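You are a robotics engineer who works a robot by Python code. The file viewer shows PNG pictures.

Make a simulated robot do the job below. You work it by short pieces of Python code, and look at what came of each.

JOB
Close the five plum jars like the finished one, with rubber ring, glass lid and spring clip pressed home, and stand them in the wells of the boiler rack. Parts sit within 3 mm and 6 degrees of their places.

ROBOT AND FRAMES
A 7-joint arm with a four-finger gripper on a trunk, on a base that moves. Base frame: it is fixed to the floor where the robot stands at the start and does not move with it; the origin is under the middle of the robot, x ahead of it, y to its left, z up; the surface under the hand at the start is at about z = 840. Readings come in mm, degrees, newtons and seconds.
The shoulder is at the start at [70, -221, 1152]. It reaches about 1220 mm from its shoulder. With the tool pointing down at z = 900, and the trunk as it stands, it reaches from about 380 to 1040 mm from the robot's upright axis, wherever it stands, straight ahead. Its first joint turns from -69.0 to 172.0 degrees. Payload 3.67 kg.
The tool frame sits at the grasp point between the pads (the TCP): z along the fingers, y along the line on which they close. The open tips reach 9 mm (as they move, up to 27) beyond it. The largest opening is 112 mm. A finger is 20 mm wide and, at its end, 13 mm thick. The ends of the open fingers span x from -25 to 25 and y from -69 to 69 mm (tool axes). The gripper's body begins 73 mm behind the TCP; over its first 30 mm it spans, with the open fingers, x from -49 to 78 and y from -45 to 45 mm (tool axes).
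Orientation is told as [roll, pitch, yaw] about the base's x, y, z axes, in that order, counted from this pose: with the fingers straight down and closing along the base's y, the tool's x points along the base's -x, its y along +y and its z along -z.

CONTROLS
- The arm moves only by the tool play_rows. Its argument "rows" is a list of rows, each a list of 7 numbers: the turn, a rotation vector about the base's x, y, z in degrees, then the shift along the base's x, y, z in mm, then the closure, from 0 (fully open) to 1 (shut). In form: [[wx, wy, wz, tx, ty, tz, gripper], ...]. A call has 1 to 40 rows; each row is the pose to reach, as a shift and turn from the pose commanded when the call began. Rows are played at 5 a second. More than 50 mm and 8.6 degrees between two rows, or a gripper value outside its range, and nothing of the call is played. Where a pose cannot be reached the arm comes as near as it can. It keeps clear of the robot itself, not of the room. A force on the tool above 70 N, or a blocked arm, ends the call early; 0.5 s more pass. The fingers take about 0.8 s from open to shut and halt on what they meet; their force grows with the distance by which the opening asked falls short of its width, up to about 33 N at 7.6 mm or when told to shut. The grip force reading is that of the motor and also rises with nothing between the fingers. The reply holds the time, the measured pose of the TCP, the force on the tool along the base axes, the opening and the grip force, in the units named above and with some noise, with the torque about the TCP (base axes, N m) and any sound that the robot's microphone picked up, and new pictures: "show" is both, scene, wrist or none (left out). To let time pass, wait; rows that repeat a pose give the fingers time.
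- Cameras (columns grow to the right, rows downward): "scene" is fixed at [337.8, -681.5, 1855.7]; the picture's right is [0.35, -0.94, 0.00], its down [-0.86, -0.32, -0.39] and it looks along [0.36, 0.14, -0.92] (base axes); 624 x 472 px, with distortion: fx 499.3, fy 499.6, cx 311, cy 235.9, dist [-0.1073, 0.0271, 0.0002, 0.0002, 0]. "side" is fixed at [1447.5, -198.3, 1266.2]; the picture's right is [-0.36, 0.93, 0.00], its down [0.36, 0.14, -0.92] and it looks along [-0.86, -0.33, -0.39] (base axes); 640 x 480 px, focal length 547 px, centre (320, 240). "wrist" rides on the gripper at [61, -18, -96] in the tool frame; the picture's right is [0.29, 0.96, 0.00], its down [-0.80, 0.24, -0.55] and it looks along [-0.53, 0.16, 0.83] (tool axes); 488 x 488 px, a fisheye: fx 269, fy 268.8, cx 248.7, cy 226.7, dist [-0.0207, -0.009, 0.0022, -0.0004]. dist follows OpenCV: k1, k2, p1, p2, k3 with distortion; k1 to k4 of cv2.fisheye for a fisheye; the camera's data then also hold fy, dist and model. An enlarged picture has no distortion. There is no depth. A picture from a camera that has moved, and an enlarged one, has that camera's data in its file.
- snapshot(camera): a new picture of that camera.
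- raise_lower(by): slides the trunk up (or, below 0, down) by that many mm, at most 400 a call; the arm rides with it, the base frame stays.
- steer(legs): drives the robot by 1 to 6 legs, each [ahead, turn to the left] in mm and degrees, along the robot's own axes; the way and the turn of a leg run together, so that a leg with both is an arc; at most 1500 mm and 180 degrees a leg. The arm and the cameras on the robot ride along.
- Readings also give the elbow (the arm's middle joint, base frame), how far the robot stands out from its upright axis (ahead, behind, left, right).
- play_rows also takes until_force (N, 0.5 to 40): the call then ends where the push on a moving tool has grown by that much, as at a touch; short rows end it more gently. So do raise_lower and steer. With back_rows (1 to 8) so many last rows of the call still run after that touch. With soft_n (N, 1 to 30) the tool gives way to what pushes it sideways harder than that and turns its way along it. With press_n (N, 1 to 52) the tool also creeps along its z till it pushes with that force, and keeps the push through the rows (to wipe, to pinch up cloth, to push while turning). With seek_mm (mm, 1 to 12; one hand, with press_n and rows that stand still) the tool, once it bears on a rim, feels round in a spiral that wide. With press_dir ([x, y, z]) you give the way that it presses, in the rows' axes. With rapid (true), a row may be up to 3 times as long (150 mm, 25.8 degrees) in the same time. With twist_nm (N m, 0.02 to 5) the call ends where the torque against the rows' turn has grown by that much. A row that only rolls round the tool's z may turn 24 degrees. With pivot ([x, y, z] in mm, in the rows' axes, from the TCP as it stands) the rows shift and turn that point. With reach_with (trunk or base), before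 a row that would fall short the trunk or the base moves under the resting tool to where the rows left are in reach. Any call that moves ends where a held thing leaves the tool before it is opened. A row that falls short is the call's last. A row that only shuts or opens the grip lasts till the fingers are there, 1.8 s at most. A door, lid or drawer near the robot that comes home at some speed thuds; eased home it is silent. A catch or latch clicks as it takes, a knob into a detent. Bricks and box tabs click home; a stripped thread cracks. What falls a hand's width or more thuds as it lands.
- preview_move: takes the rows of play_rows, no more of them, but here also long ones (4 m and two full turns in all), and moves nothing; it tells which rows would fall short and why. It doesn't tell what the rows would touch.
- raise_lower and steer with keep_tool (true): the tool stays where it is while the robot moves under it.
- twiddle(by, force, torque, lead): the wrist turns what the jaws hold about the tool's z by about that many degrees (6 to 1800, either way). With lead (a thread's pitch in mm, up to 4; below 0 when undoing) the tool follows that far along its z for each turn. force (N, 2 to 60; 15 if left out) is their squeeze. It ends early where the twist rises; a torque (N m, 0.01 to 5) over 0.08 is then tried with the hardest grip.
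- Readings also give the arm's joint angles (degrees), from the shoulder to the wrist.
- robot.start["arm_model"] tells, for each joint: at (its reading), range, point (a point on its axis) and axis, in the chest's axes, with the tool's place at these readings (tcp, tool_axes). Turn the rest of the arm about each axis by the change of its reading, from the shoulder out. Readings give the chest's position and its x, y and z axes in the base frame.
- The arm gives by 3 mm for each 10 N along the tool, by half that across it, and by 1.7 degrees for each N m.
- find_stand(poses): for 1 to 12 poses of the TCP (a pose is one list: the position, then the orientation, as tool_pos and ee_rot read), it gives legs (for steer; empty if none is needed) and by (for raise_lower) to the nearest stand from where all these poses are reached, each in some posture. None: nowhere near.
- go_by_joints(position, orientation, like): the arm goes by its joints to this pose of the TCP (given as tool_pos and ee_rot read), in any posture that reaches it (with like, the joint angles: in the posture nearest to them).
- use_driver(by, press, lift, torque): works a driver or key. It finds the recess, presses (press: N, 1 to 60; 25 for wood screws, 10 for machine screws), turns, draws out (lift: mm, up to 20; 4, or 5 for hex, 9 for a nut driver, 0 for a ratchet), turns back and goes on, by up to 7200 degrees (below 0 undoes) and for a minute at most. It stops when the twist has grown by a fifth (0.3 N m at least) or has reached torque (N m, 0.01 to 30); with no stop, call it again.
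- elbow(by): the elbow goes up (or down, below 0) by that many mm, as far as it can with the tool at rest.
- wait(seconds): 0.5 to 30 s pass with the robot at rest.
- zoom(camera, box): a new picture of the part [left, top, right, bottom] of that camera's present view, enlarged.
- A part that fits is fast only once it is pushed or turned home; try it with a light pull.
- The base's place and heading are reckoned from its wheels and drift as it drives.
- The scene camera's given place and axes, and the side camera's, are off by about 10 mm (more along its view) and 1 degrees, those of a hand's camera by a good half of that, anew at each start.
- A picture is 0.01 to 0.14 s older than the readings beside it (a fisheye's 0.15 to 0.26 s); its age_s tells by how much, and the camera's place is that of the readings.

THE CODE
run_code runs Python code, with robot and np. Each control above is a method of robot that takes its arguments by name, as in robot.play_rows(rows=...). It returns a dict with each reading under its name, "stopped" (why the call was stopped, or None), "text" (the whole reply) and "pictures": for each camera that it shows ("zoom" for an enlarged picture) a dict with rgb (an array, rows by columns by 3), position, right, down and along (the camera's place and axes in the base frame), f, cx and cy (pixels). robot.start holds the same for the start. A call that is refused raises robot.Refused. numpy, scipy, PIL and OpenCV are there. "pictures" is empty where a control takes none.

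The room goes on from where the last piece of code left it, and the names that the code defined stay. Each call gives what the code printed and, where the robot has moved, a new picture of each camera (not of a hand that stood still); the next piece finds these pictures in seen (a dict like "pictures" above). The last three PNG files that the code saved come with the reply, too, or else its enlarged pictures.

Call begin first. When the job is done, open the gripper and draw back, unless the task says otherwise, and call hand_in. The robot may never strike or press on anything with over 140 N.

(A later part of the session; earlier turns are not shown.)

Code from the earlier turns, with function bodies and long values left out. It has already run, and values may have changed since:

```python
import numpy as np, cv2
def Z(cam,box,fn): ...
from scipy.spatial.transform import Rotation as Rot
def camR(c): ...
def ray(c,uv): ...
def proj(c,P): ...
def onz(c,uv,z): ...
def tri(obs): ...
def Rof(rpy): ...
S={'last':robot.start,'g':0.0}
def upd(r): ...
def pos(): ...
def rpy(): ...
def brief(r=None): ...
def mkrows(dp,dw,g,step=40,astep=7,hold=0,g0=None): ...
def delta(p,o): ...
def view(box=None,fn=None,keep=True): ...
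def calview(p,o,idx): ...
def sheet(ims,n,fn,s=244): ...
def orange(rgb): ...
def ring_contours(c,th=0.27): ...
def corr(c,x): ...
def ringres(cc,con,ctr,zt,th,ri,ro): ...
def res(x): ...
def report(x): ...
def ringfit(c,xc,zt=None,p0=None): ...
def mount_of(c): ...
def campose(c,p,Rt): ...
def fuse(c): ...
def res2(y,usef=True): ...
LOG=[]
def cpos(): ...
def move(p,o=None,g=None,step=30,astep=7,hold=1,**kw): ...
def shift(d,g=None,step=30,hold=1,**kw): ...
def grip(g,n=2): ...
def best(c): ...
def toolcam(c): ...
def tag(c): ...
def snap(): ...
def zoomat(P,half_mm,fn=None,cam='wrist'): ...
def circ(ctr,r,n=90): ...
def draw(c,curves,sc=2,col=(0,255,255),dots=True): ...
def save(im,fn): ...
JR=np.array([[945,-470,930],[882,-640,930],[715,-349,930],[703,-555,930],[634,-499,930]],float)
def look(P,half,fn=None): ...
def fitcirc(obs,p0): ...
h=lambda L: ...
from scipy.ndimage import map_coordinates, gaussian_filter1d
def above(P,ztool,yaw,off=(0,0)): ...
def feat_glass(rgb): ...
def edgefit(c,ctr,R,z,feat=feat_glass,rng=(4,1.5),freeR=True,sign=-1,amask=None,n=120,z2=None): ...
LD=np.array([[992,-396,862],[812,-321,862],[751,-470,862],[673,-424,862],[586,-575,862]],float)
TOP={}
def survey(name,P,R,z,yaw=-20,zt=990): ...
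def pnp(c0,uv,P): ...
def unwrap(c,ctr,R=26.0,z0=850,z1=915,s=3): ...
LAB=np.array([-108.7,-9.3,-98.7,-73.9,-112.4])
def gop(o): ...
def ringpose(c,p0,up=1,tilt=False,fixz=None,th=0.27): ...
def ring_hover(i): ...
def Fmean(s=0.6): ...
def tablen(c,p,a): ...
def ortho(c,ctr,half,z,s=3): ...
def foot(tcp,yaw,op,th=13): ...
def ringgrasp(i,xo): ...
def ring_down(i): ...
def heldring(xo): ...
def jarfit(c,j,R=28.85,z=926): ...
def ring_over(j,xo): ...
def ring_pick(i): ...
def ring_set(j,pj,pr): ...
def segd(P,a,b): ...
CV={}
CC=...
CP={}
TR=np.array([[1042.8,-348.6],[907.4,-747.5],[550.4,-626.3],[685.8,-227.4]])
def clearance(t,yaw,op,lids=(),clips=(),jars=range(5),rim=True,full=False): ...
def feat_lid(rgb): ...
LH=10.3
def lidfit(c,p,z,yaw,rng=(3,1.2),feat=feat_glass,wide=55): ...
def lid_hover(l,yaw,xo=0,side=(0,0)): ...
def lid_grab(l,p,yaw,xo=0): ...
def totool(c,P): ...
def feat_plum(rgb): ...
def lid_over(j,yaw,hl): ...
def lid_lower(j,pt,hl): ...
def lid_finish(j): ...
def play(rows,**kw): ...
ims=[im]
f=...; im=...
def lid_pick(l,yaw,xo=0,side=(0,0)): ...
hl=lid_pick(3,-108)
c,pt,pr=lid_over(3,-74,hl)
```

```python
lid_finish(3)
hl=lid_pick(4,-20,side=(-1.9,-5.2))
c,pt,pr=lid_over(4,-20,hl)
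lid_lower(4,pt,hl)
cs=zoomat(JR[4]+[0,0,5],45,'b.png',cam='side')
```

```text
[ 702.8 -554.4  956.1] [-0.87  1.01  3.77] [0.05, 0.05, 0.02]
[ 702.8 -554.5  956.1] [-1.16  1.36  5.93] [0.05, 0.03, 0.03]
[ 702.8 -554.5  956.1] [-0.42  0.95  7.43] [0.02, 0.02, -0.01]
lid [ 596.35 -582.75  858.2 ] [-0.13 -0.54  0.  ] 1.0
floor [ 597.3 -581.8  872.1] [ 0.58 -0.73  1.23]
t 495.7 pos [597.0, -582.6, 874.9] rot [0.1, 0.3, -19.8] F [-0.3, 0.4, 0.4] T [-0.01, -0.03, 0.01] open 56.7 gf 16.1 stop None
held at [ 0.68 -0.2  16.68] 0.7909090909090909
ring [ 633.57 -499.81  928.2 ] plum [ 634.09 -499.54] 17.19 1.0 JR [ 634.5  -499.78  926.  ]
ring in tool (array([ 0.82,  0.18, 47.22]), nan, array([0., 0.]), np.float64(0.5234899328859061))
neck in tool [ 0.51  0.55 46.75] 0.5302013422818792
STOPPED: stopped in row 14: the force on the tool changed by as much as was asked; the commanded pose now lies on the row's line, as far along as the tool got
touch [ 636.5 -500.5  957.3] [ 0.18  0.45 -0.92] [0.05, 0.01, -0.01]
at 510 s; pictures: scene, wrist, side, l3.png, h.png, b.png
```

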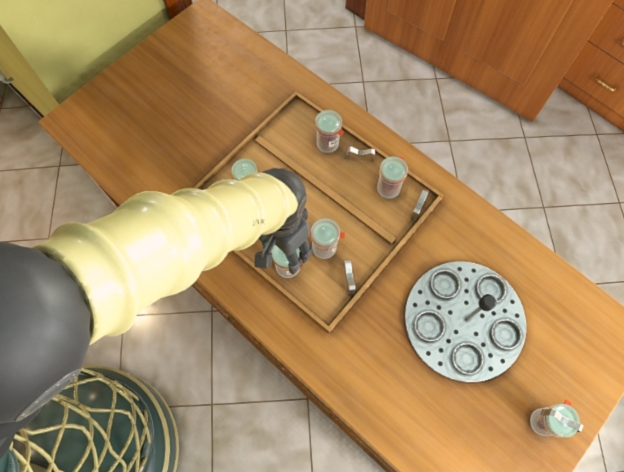

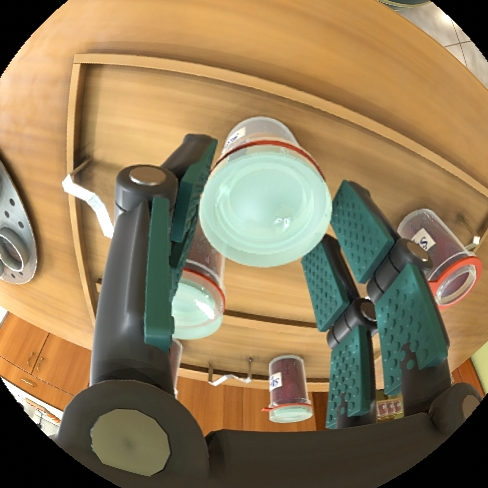

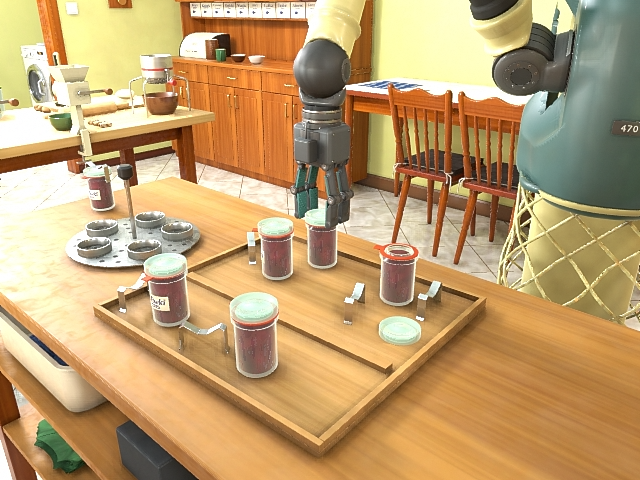

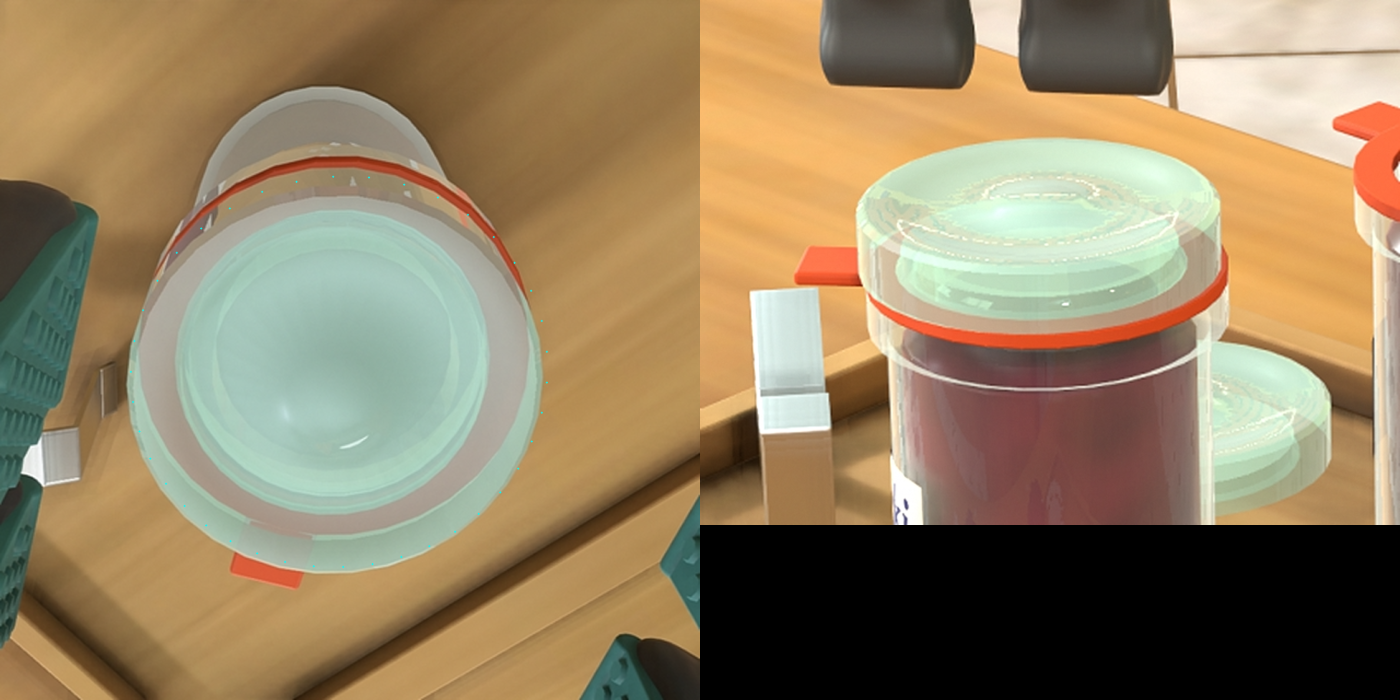

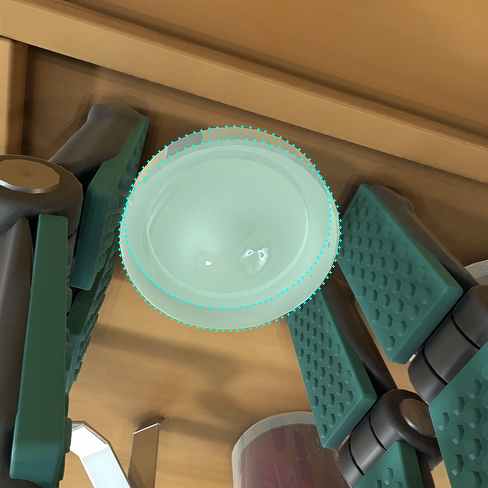

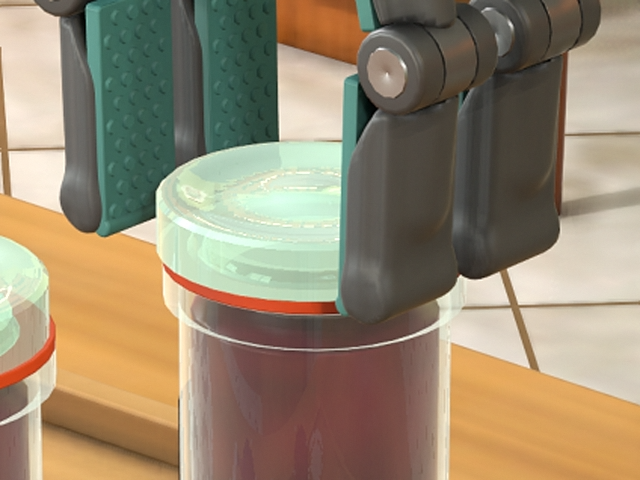

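```python
lid_finish(4)
hl=lid_pick(1,-76,xo=15)
c,pt,pr=lid_over(2,-76,hl)
lid_lower(2,pt,hl)
cs=zoomat(JR[2]+[0,0,5],45,'b.png',cam='side')
```

```text
[ 636.5 -500.7  957.2] [-0.97  1.43  0.75] [0.07, 0.03, -0.01]
[ 636.2 -500.1  956.1] [-0.09 -0.53  2.5 ] [0.04, 0.07, -0.01]
[ 636.5 -500.1  956. ] [-2.21 -0.16  6.12] [0.08, 0.07, 0.02]
[ 636.7 -499.7  956.1] [-2.48 -2.03  8.5 ] [-0.01, 0.15, 0.04]
lid [ 809.62 -318.62  858.2 ] [-0.09 -0.25  0.  ] 0.7454545454545455
STOPPED: stopped in row 9: the force on the tool changed by as much as was asked; the commanded pose now lies on the row's line, as far along as the tool got
floor [ 811.6 -332.3  873. ] [-0.26  0.41  0.84]
t 533.5 pos [813.2, -333.4, 875.9] rot [-0.3, 0.1, -76.0] F [-1.2, 0.1, 4.4] T [0.0, 0.04, 0.02] open 58.1 gf 18.2 stop None
held at [15.02 -0.43 17.64] 0.5
ring [ 712.85 -346.77  928.2 ] plum [ 713.83 -346.43] 17.11 1.0 JR [ 714.7  -347.12  926.  ]
ring in tool (array([15.29, -2.13, 46.67]), nan, array([0., 0.]), np.float64(0.5126050420168067))
neck in tool [15.42 -1.11 46.38] 0.5126050420168067
STOPPED: stopped in row 13: the force on the tool changed by as much as was asked; the commanded pose now lies on the row's line, as far along as the tool got
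touch [ 718.3 -360.4  958.2] [ 0.27 -0.44  0.77] [0.02, 0.08, -0.01]
at 547 s; pictures: scene, wrist, side, l4.png, h.png, b.png
```

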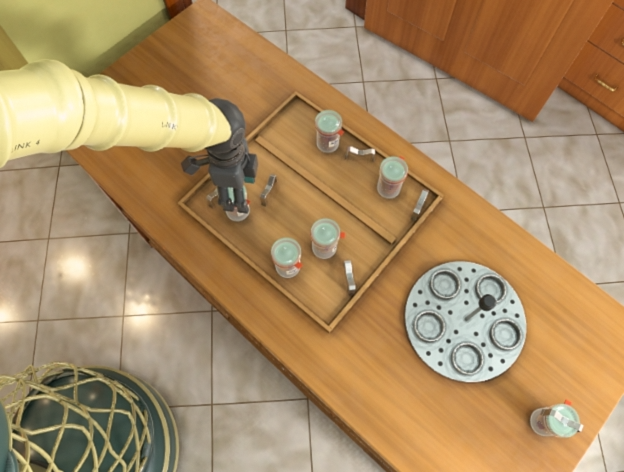

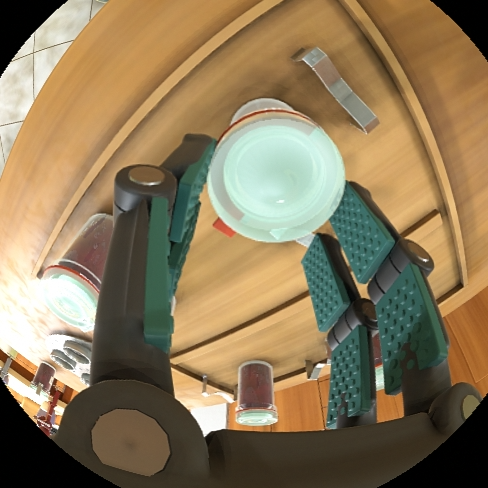

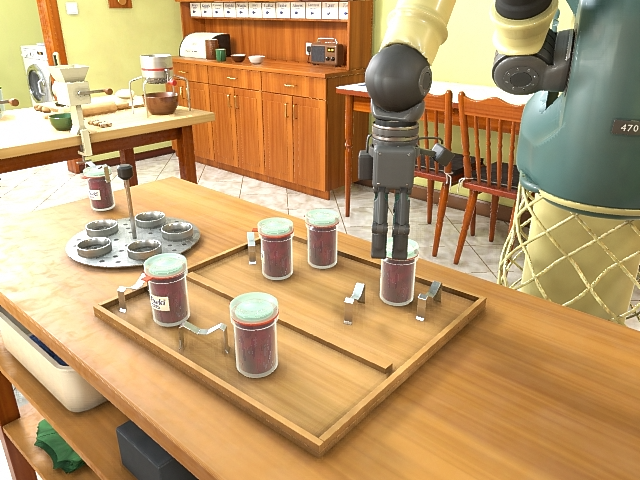

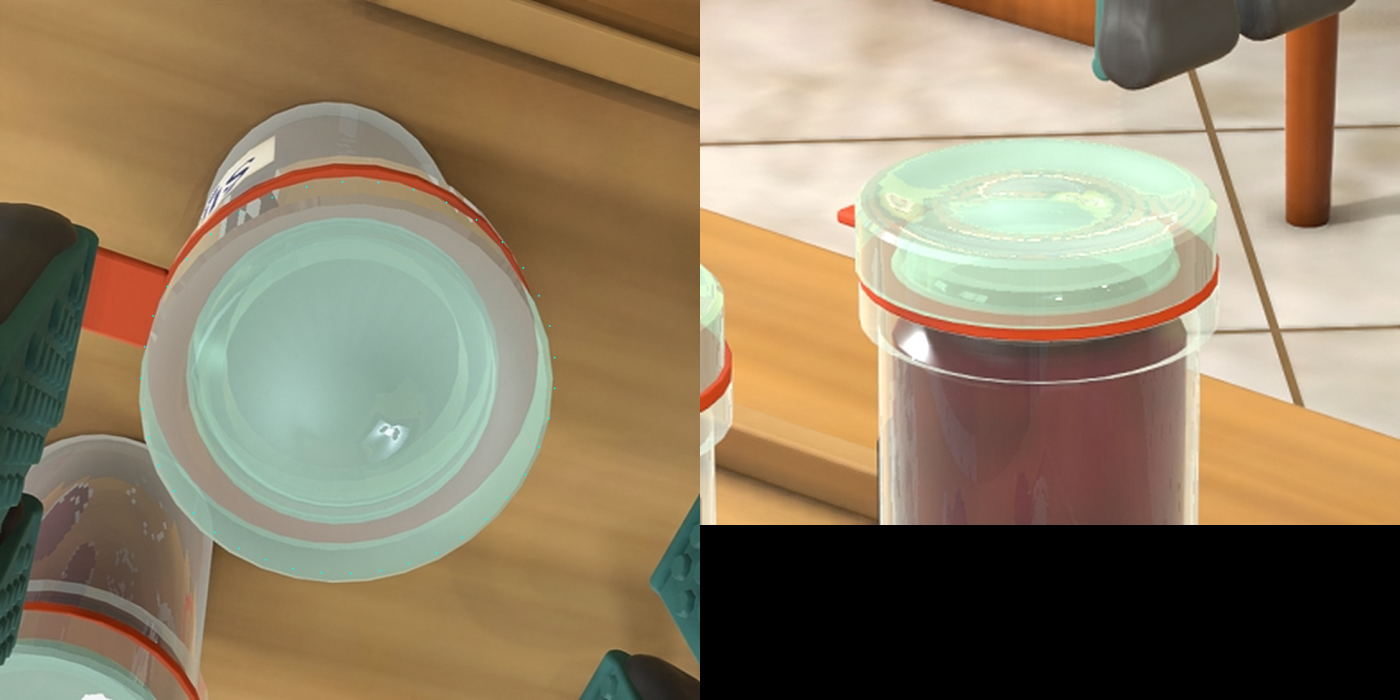

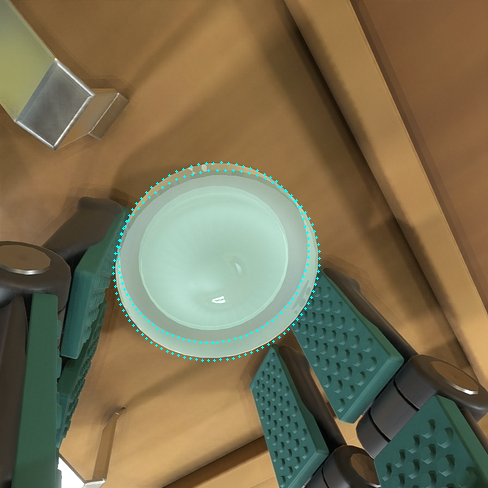

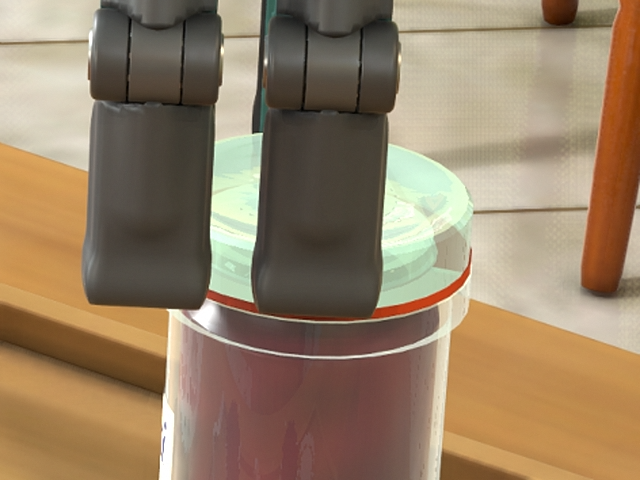

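```python
lid_finish(2)
cs=zoomat([*CP[0][0][:2],868],42,'a.png',cam='side')
cf=zoomat([522.8,-1084,920],40,'b.png',cam='side')
```

```text
[ 718.3 -360.5  958.1] [-0.58  0.23  3.25] [0.05, 0.14, -0.01]
[ 718.2 -360.3  958.1] [ 0.43 -1.69  5.7 ] [0.0, 0.21, 0.01]
[ 718.3 -360.4  958. ] [-0.14 -0.31  7.63] [0.09, 0.17, 0.04]
at 556 s; pictures: scene, wrist, side, l2.png, a.png, b.png
```

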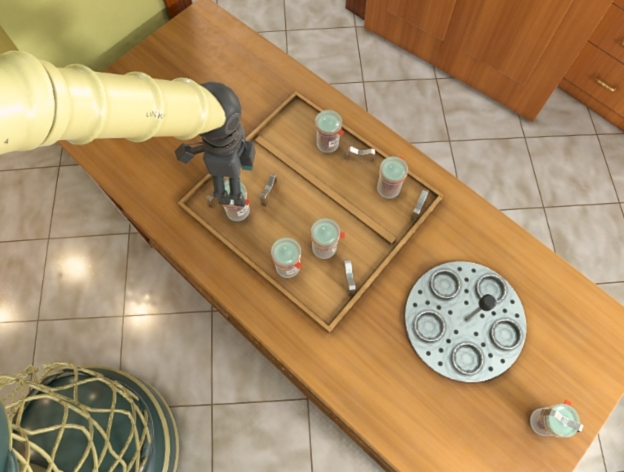

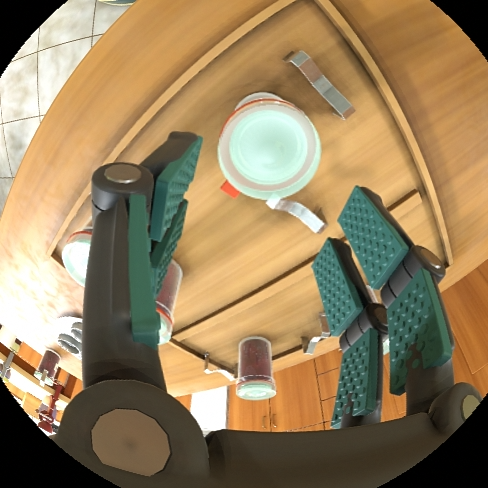

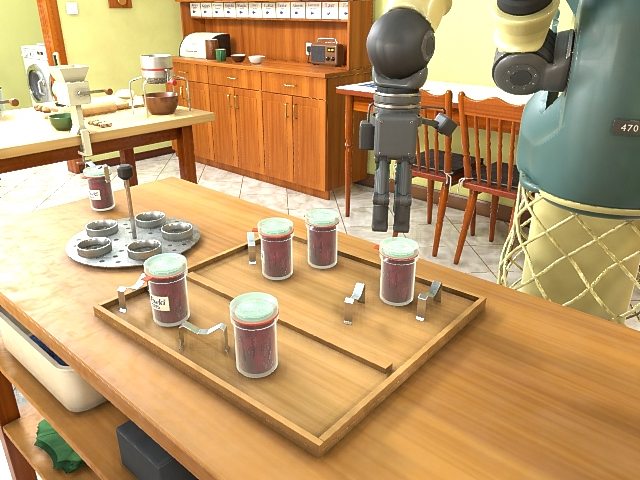

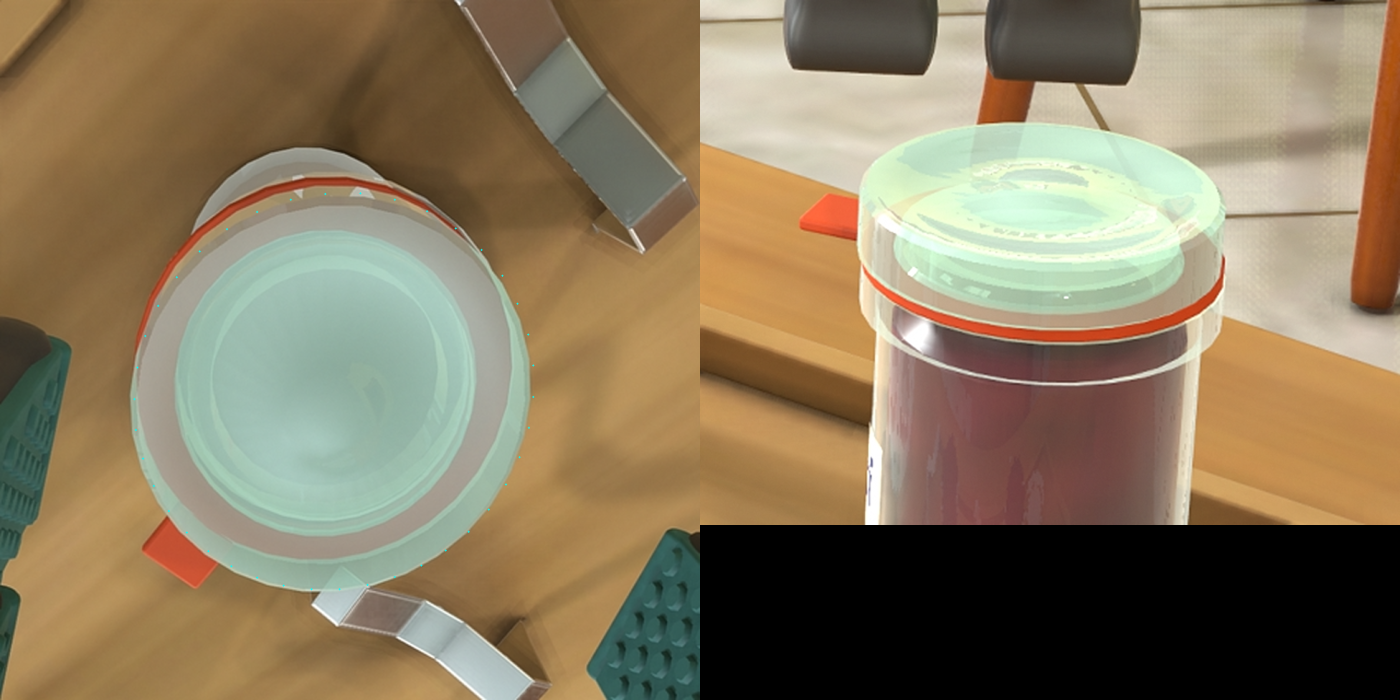

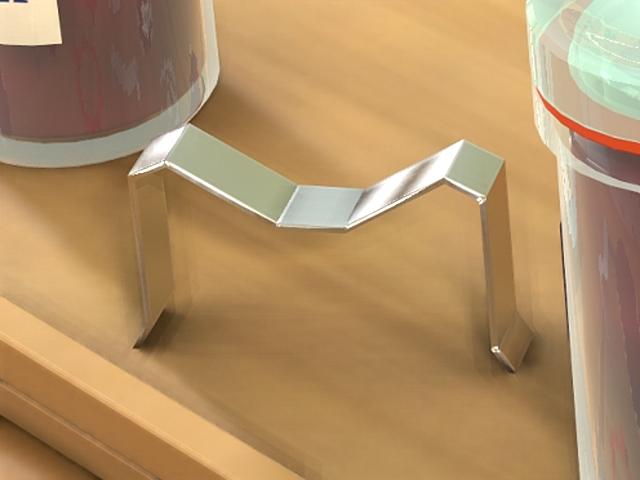

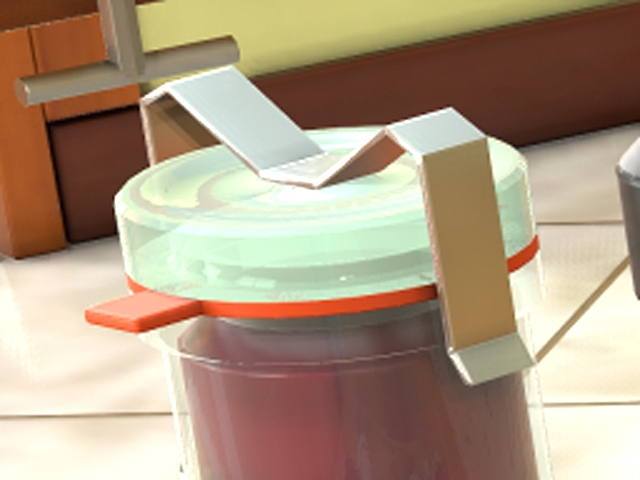

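```python
m,a=CP[0]; u=np.array([np.cos(np.radians(a)),np.sin(np.radians(a)),0]); n=np.array([u[1],-u[0],0])
pp=[(134,347),(147,322),(129,176),(165,162),(278,224),(347,228),(444,180),(483,199),(494,350),(512,372)]
D=ray(cs,pp); C=np.array(cs['position']); q=m+n*5.9
X=C+D*(((q-C)@n)/(D@n))[:,None]; print(np.c_[(X-m)@u,X[:,2]])
for k in range(5):
    m,a=CP[k]
    print(k,m,round(a,1),clearance(m,a,24,[],[i for i in range(5) if i!=k],rim=False,full=True),clearance(m,a,24,[],[i for i in range(5) if i!=k],rim=False))
print(LAB+90)
```

```text
[[-32.52 847.88]
 [-29.73 853.14]
 [-30.06 882.03]
 [-23.56 885.23]
 [ -5.09 874.49]
 [  6.77 874.59]
 [ 24.08 885.2 ]
 [ 30.48 881.99]
 [ 30.49 852.24]
 [ 33.34 848.05]]
0 [ 939.15 -552.44  884.  ] 104.8 {} (np.float64(16.418554197306847), 'J0')
1 [ 867.29 -715.06  884.  ] -4.3 {} (np.float64(19.805677812420896), 'J1')
2 [ 780.34 -393.32  884.  ] -0.6 {} (np.float64(15.579557105654175), 'J2')
3 [ 732.5  -291.98  884.  ] -12.6 {'J2': -0.0} (np.float64(-0.04134131503843719), 'J2')
4 [ 655.48 -629.47  884.  ] 29.7 {} (np.float64(24.040513859392817), 'J3')
[-18.7  80.7  -8.7  16.1 -22.4]
at 556 s; pictures: none, as the robot has not moved
```

```python
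PROF=np.array([[-33,-26.6],[-30.2,-21.9],[-30.3,7.4],[-23.8,10.6],[-5.9,0],[5.9,0],[23.8,10.6],[30.3,7.4],[30.2,-21.9],[33,-26.6]])
def clipmodel(m,a,zmid,n=5):
    u=np.array([np.cos(np.radians(a)),np.sin(np.radians(a)),0]); v=np.array([-u[1],u[0],0]); o=np.array([m[0],m[1],zmid])
    return [np.array([o+s*u+w*v+[0,0,z] for w in np.linspace(-5.85,5.85,n)]) for s,z in PROF]
CZ=874.6
for k in range(5):
    Q=onz(CV[k][0],CC[k],882); a=Q[:2].mean(0); b=Q[2:].mean(0); CP[k]=((a+b)/2,CP[k][1])
def clip_hover(k,yaw,op=22):
    m,a=CP[k]; p=cpos()
    if p[2]<1000: move([p[0],p[1],1005])
    move([m[0],m[1],1005],yaw,g=gop(op)); r=move([m[0],m[1],975],yaw)
    r=move([m[0],m[1],922],yaw,step=5,until_force=3); assert not r['stopped']
    return look([m[0],m[1],872],48)
c=clip_hover(2,-0.6)
save(draw(c,clipmodel(*CP[2],CZ),col=(255,0,0)),'a.png'); cs=zoomat(cpos()+[0,0,10],80,'b.png',cam='side'); brief()
```

```text
t 562.8 pos [779.5, -393.7, 921.2] rot [0.0, 0.0, -0.5] F [-0.7, -0.3, 0.1] T [-0.02, 0.01, -0.01] open 22.0 gf 0.0 stop None
at 563 s; pictures: scene, wrist, side, a.png, b.png
```

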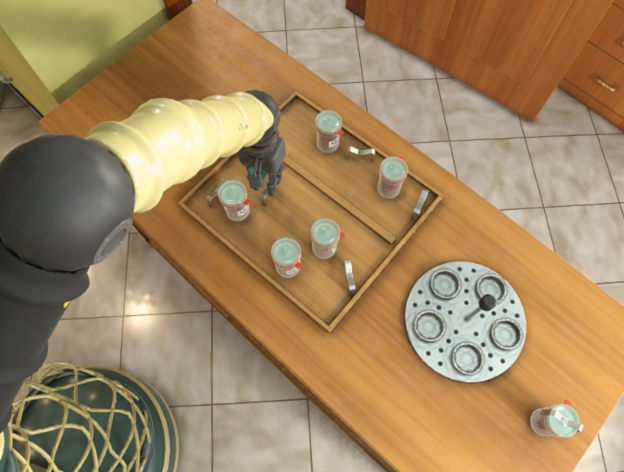

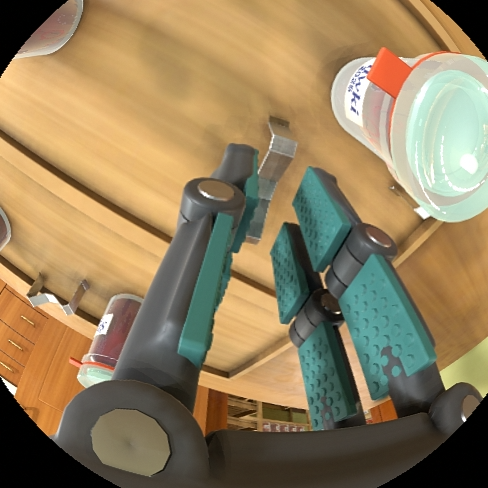

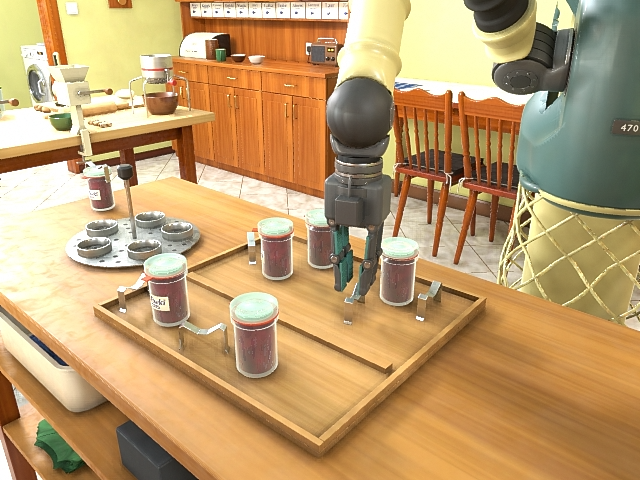

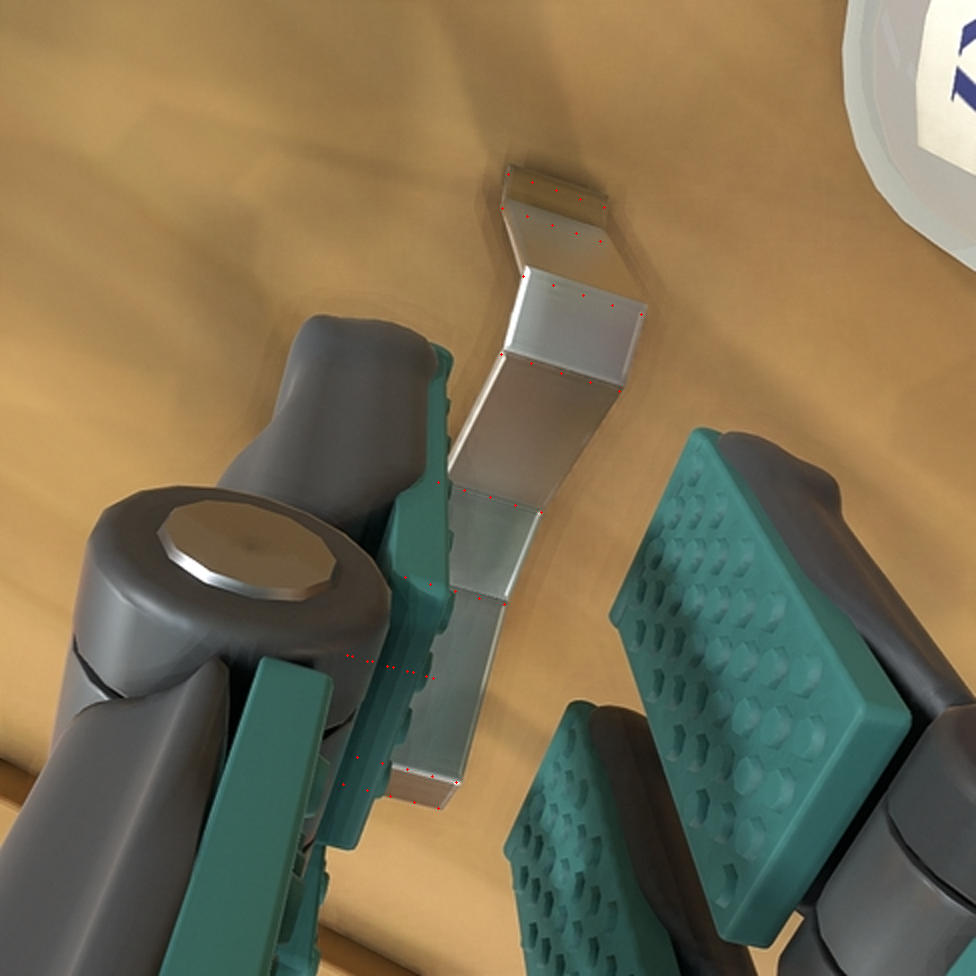

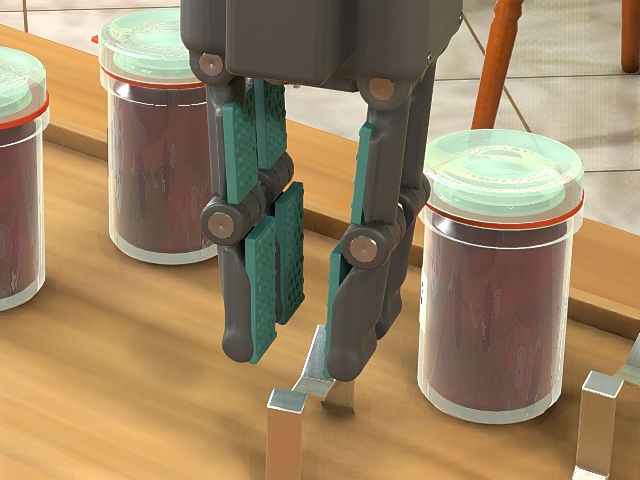

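```python
PROF=np.array([[-33.9,-26.6],[-31.0,-21.9],[-30.9,7.4],[-24.0,10.6],[-5.9,0],[5.9,0],[24.0,10.6],[30.9,7.4],[31.0,-21.9],[33.9,-26.6]])
def clipfit_tool(c,z0,x0=0,y0=0,rx=2.5,rz=0,full=True):
    """clip along tool x; returns x,y and z of the middle flat in the tool frame"""
    tc=toolcam(c); g=cv2.GaussianBlur(c['rgb'].astype(np.float32),(0,0),0.9)
    G=np.sqrt((cv2.Sobel(g,cv2.CV_32F,1,0)**2+cv2.Sobel(g,cv2.CV_32F,0,1)**2).sum(2)); G=np.sqrt(G)
    P=[]
    for i in ((9,7,6,5,4) if full else (9,7,6)):
        for w in np.linspace(-5,5,12) if i>6 else np.linspace(0,5,6): P.append([PROF[i,0],w,-PROF[i,1]])
    segs=[(7,6,1),(7,6,-1),(8,7,1),(8,7,-1),(9,8,1),(9,8,-1)]+([(6,5,1),(5,4,1)] if full else [])
    for i,j,s in segs:
        for t in np.linspace(0.1,0.9,7): q=PROF[i]*(1-t)+PROF[j]*t; P.append([q[0],s*5.9,-q[1]])
    P=np.array(P); best_=(-1,)
    for dz in (np.arange(-rz,rz+.01,0.4) if rz else [0]):
      for dx in np.arange(-rx,rx+.01,0.15):
        for dy in np.arange(-rx,rx+.01,0.15):
            uv=proj(tc,P+[x0+dx,y0+dy,z0+dz]); v=map_coordinates(G,[uv[:,1],uv[:,0]],order=1).mean()
            if v>best_[0]: best_=(v,x0+dx,y0+dy,z0+dz)
    b=np.array(best_[1:]); im=draw(tc,[P+b],col=(255,0,0))
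    return b,im
def clip_grab(k,c,yaw,op=22):
    zt=totool(c,[*CP[k][0][:2],CZ]); b,im=clipfit_tool(c,zt[2],zt[0],zt[1]); print('expected',zt,'fit',b)
    d=S['cR']@np.array([b[0],b[1],0]); assert np.linalg.norm(d)<3
    r=shift([d[0],d[1],-(b[2]-40)],step=3,until_force=3); assert not r['stopped']
    r=shift([0,0,-11.3],step=2,until_force=3); assert not r['stopped']
    c=look([*CP[k][0][:2],872],45); b,im=clipfit_tool(c,28.7,rz=1.6,rx=1.5); print('down',b,pos())
    if abs(b[1])>0.7 or abs(b[2]-28.7)>0.8: shift(S['cR']@np.array([0,b[1],b[2]-28.7]))
    play([[0,0,0,0,0,0,gop(o)] for o in (15,12,9,6,3,3,3)]); brief()
    r=shift([0,0,10],step=3); assert not r['stopped']
    c=look(cpos()-[0,0,30],45); b,im=clipfit_tool(c,28.7,rz=1.6,rx=1.5,full=False); print('held',b); brief()
    return b,im
hc,im=clip_grab(2,c,-0.6); save(im,'a.png'); cs=zoomat(cpos()-[0,0,25],50,'b.png',cam='side')
```

```text
expected [-0.72  0.23 46.85] fit [-0.37  0.28 46.85]
down [ 1.5 -0.3 27.1] [ 780.6 -392.2  904.5]
t 568.5 pos [780.9, -394.0, 904.0] rot [0.1, 0.0, -0.5] F [-0.2, -0.2, 0.0] T [0.01, 0.03, -0.03] open 12.3 gf 25.6 stop None
held [ 1.35 -0.3  29.9 ]
t 570.3 pos [779.8, -393.5, 914.6] rot [0.1, 0.0, -0.5] F [0.0, -0.8, 0.4] T [0.03, -0.03, -0.04] open 12.3 gf 26.5 stop None
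at 570 s; pictures: scene, wrist, side, a.png, b.png
```

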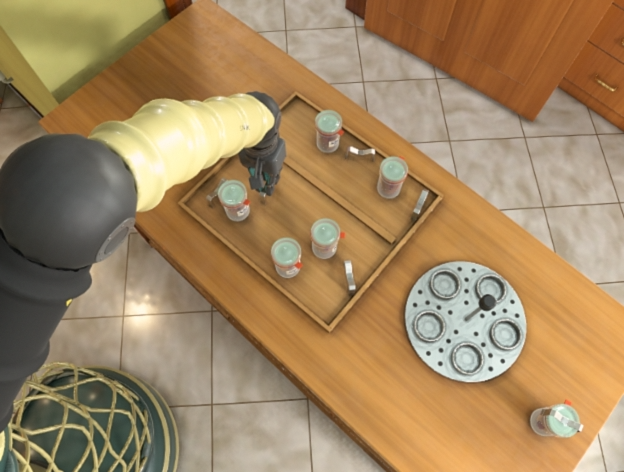

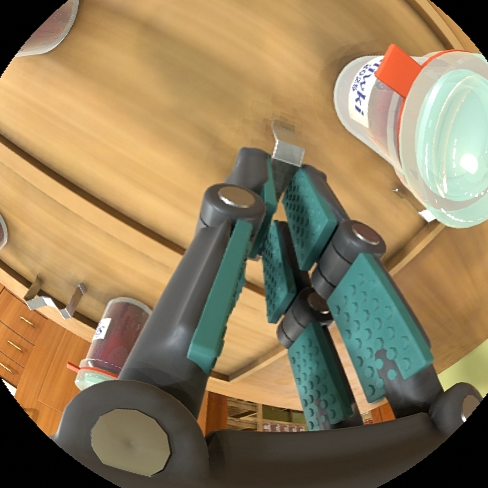

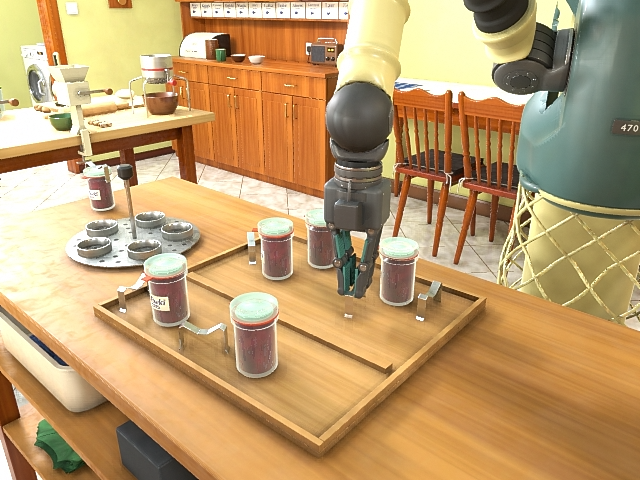

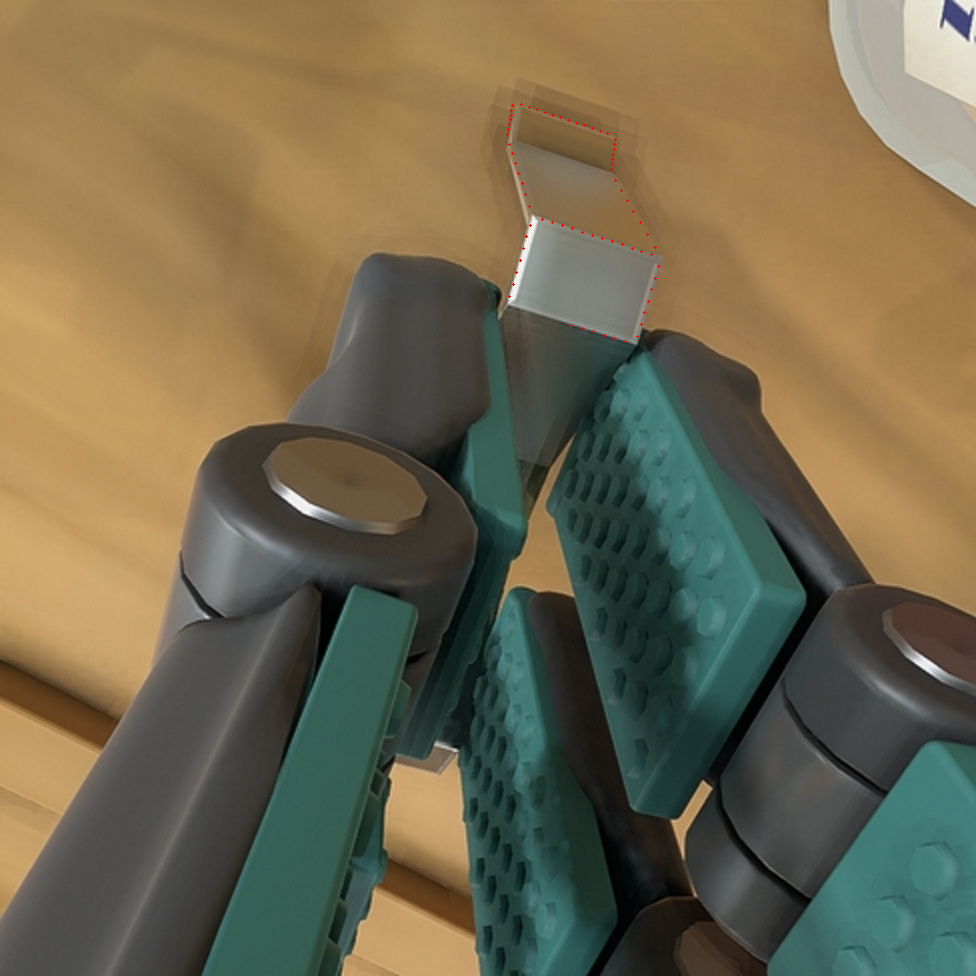

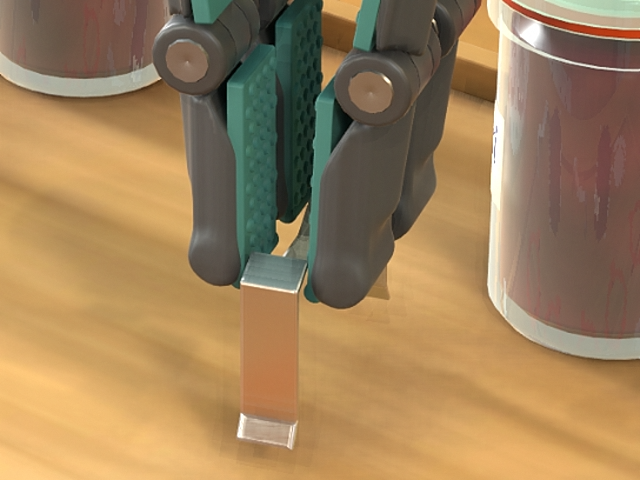

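```python
LT=938.5
def clip_over(j,yaw,hc):
    p=cpos(); move([p[0],p[1],1025],step=10)
    Rt=Rof([0,0,yaw]); o=Rt@[-6,0,0]
    move(above(JR[j],1020,yaw,off=o[:2]),yaw); c=look([*JR[j][:2],LT],42)
    ctr,R,ql,n=edgefit(c,JR[j],28.75,LT,rng=(3,1.2),freeR=False); print('lid top view',ctr,ctr-JR[j][:2],round(ql,2))
    im0=draw(c,[circ([*ctr,LT],28.75,60)],sc=1)
    if ql>0.6: JR[j][:2]=0.4*JR[j][:2]+0.6*ctr
    t=JR[j]-Rt@[hc[0],-0.2,0]
    move([t[0],t[1],1020],yaw); move([t[0],t[1],1000],yaw,step=8)
    c=look([*JR[j][:2],LT],50)
    F=feat_glass
    ctr,R,ql,n=edgefit(c,JR[j],28.75,LT,rng=(2.5,1.0),freeR=False,z2=928.2,amask=lambda a:abs(np.sin(np.radians(a-yaw)))>0.35,n=180)
    pt=totool(c,[*ctr,LT]); print('lid in tool',pt,round(ql,2))
    sheet([im0,draw(c,[circ([*ctr,LT],28.75,60),circ([*ctr,928.2],28.75,60)])],2,'a.png',700)
    return pt
pt=clip_over(2,-8.7,hc); cs=zoomat([*JR[2][:2],945],50,'b.png',cam='side'); cs=zoomat([*JR[2][:2],945],50,'c.png',cam='scene')
```

```text
lid top view [ 714.2  -347.21] [-0.07 -0.44] 0.77
lid in tool [ 2.65 -0.2  61.18] 0.67
at 578 s; pictures: scene, wrist, side, a.png, b.png, c.png
```

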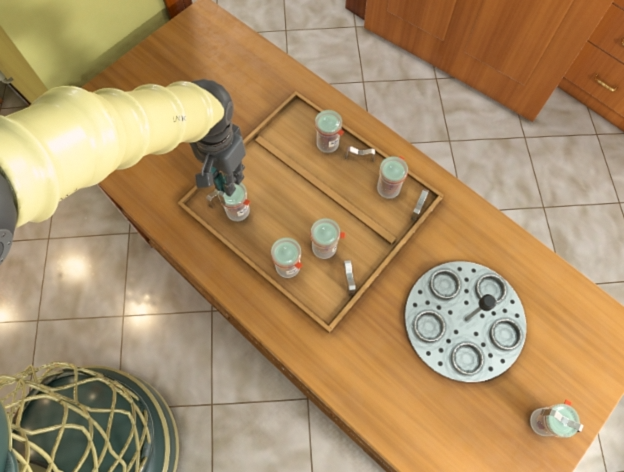

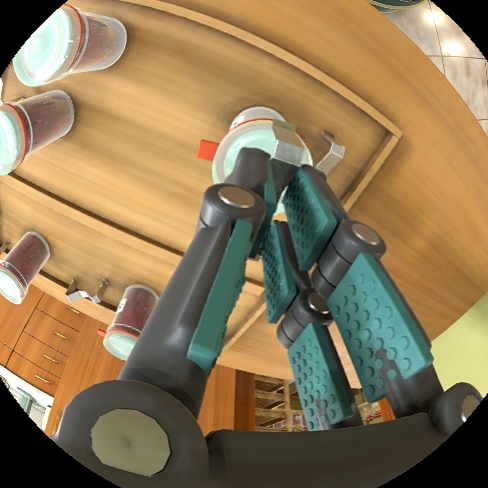

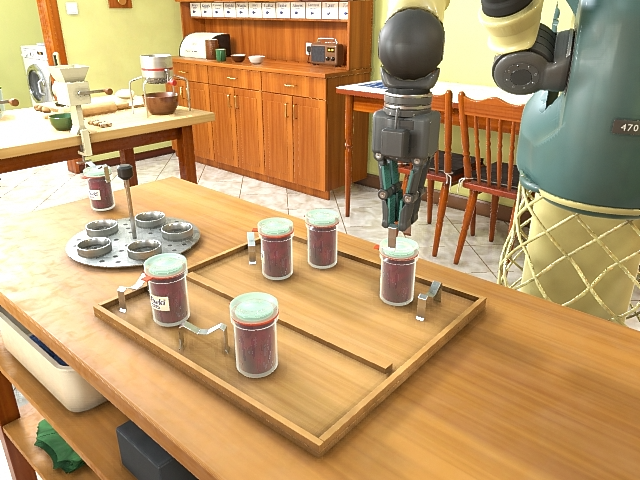

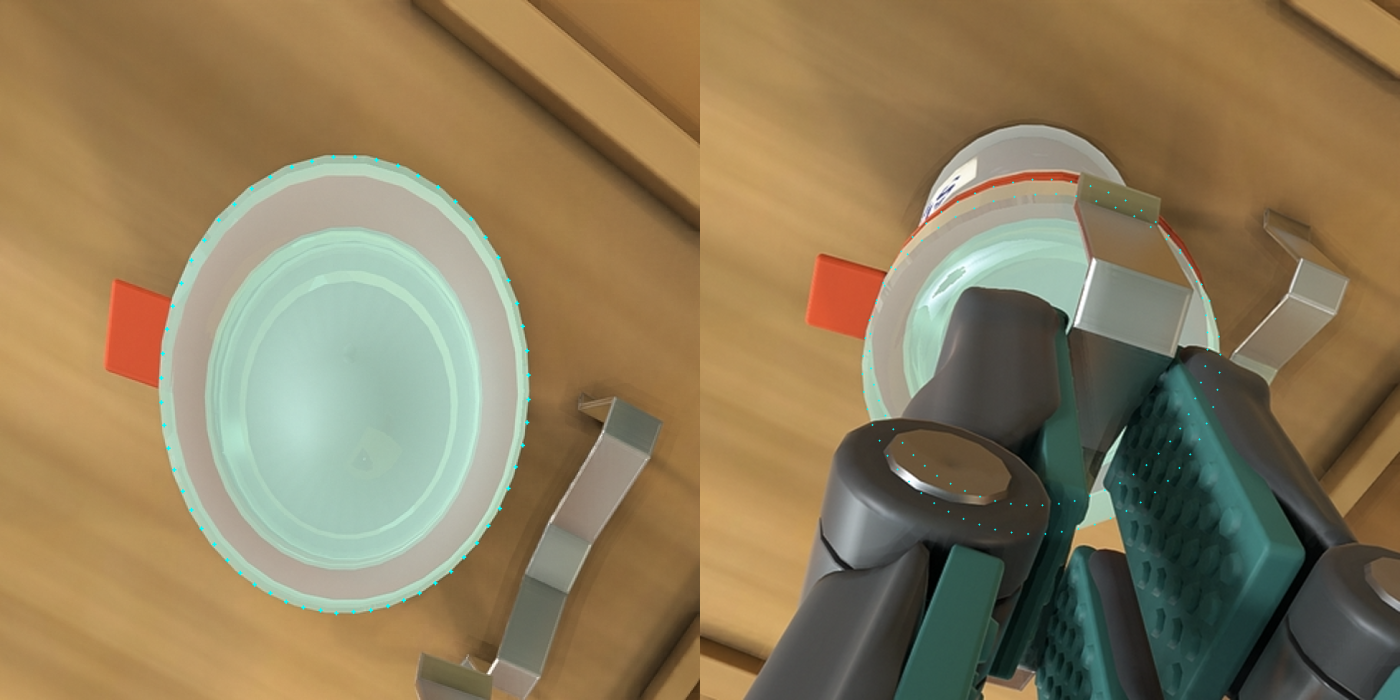

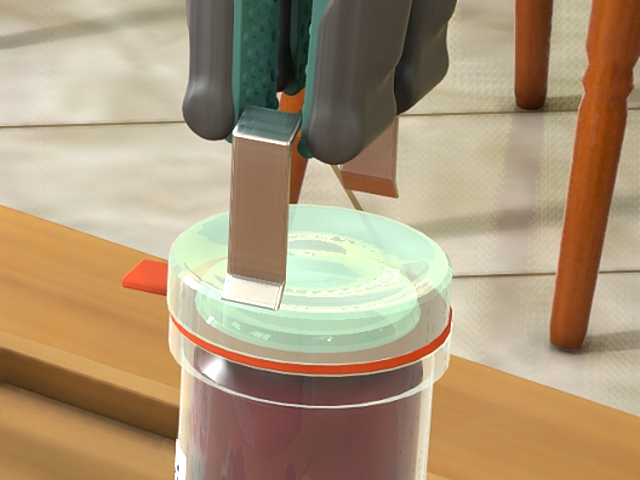

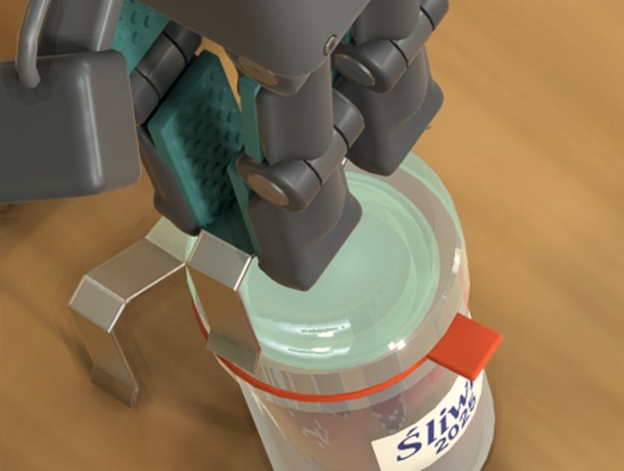

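```python
def clip_lower(j,pt,hc):
    e=np.array([pt[0]-hc[0],pt[1]+0.2,0]); assert np.linalg.norm(e)<3
    d=S['cR']@e*0.6; shift([d[0],d[1],-3])
    r=shift([0,0,-30],step=1.2,until_force=4); F=Fmean(); print('touch',pos(),F,S['last']['torque']); print([l for l in r['text'].split('\n') if 'sound' in l or 'click' in l or 'heard' in l])
    return r
r=clip_lower(2,pt,hc); print(r['text'])
c=look([*JR[2][:2],LT],50); save(draw(c,[]),'a.png'); cs=zoomat([*JR[2][:2],935],45,'b.png',cam='side'); cs=zoomat([*JR[2][:2],935],45,'c.png',cam='scene')
```

```text
STOPPED: stopped in row 24: the force on the tool changed by as much as was asked; the commanded pose now lies on the row's line, as far along as the tool got
touch [ 715.9 -346.4  972.1] [-0.17  1.    1.34] [0.02, 0.01, -0.04]
['heard: snap']
t: 584.3
tool_pos: [715.9, -346.4, 972.1]
ee_rot: [-0.1, -0.1, -8.6]
contact_force: [0.1, 0.4, 1.6]
torque: [-0.04, 0.04, 0.02]
opening: 12.3
grip_force: 25.7
joint angles: [144.9, 16.9, -0.4, 106.5, -21.9, -39.1, 15.7]
elbow: [385.9, -372.9, 1545.0]
joints allow a turn about the tool's z of: [180.0, -220.0]
trunk travel left (down, up): [-606.0, 234.0]
robot x, y, heading: [-0.3, -1.1, 0.1]
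stands out: [775.0, 280.0, 300.0, 446.0]
chest position: [-0.8, -0.7, 1156.9]
chest axes: [[1.0, 0.0, 0.0], [0.0, 1.0, 0.0003], [0.0, -0.0003, 1.0]]
heard: snap
stopped in row 24: the force on the tool changed by as much as was asked; the commanded pose now lies on the row's line, as far along as the tool got
at 585 s; pictures: scene, wrist, side, a.png, b.png, c.png
```

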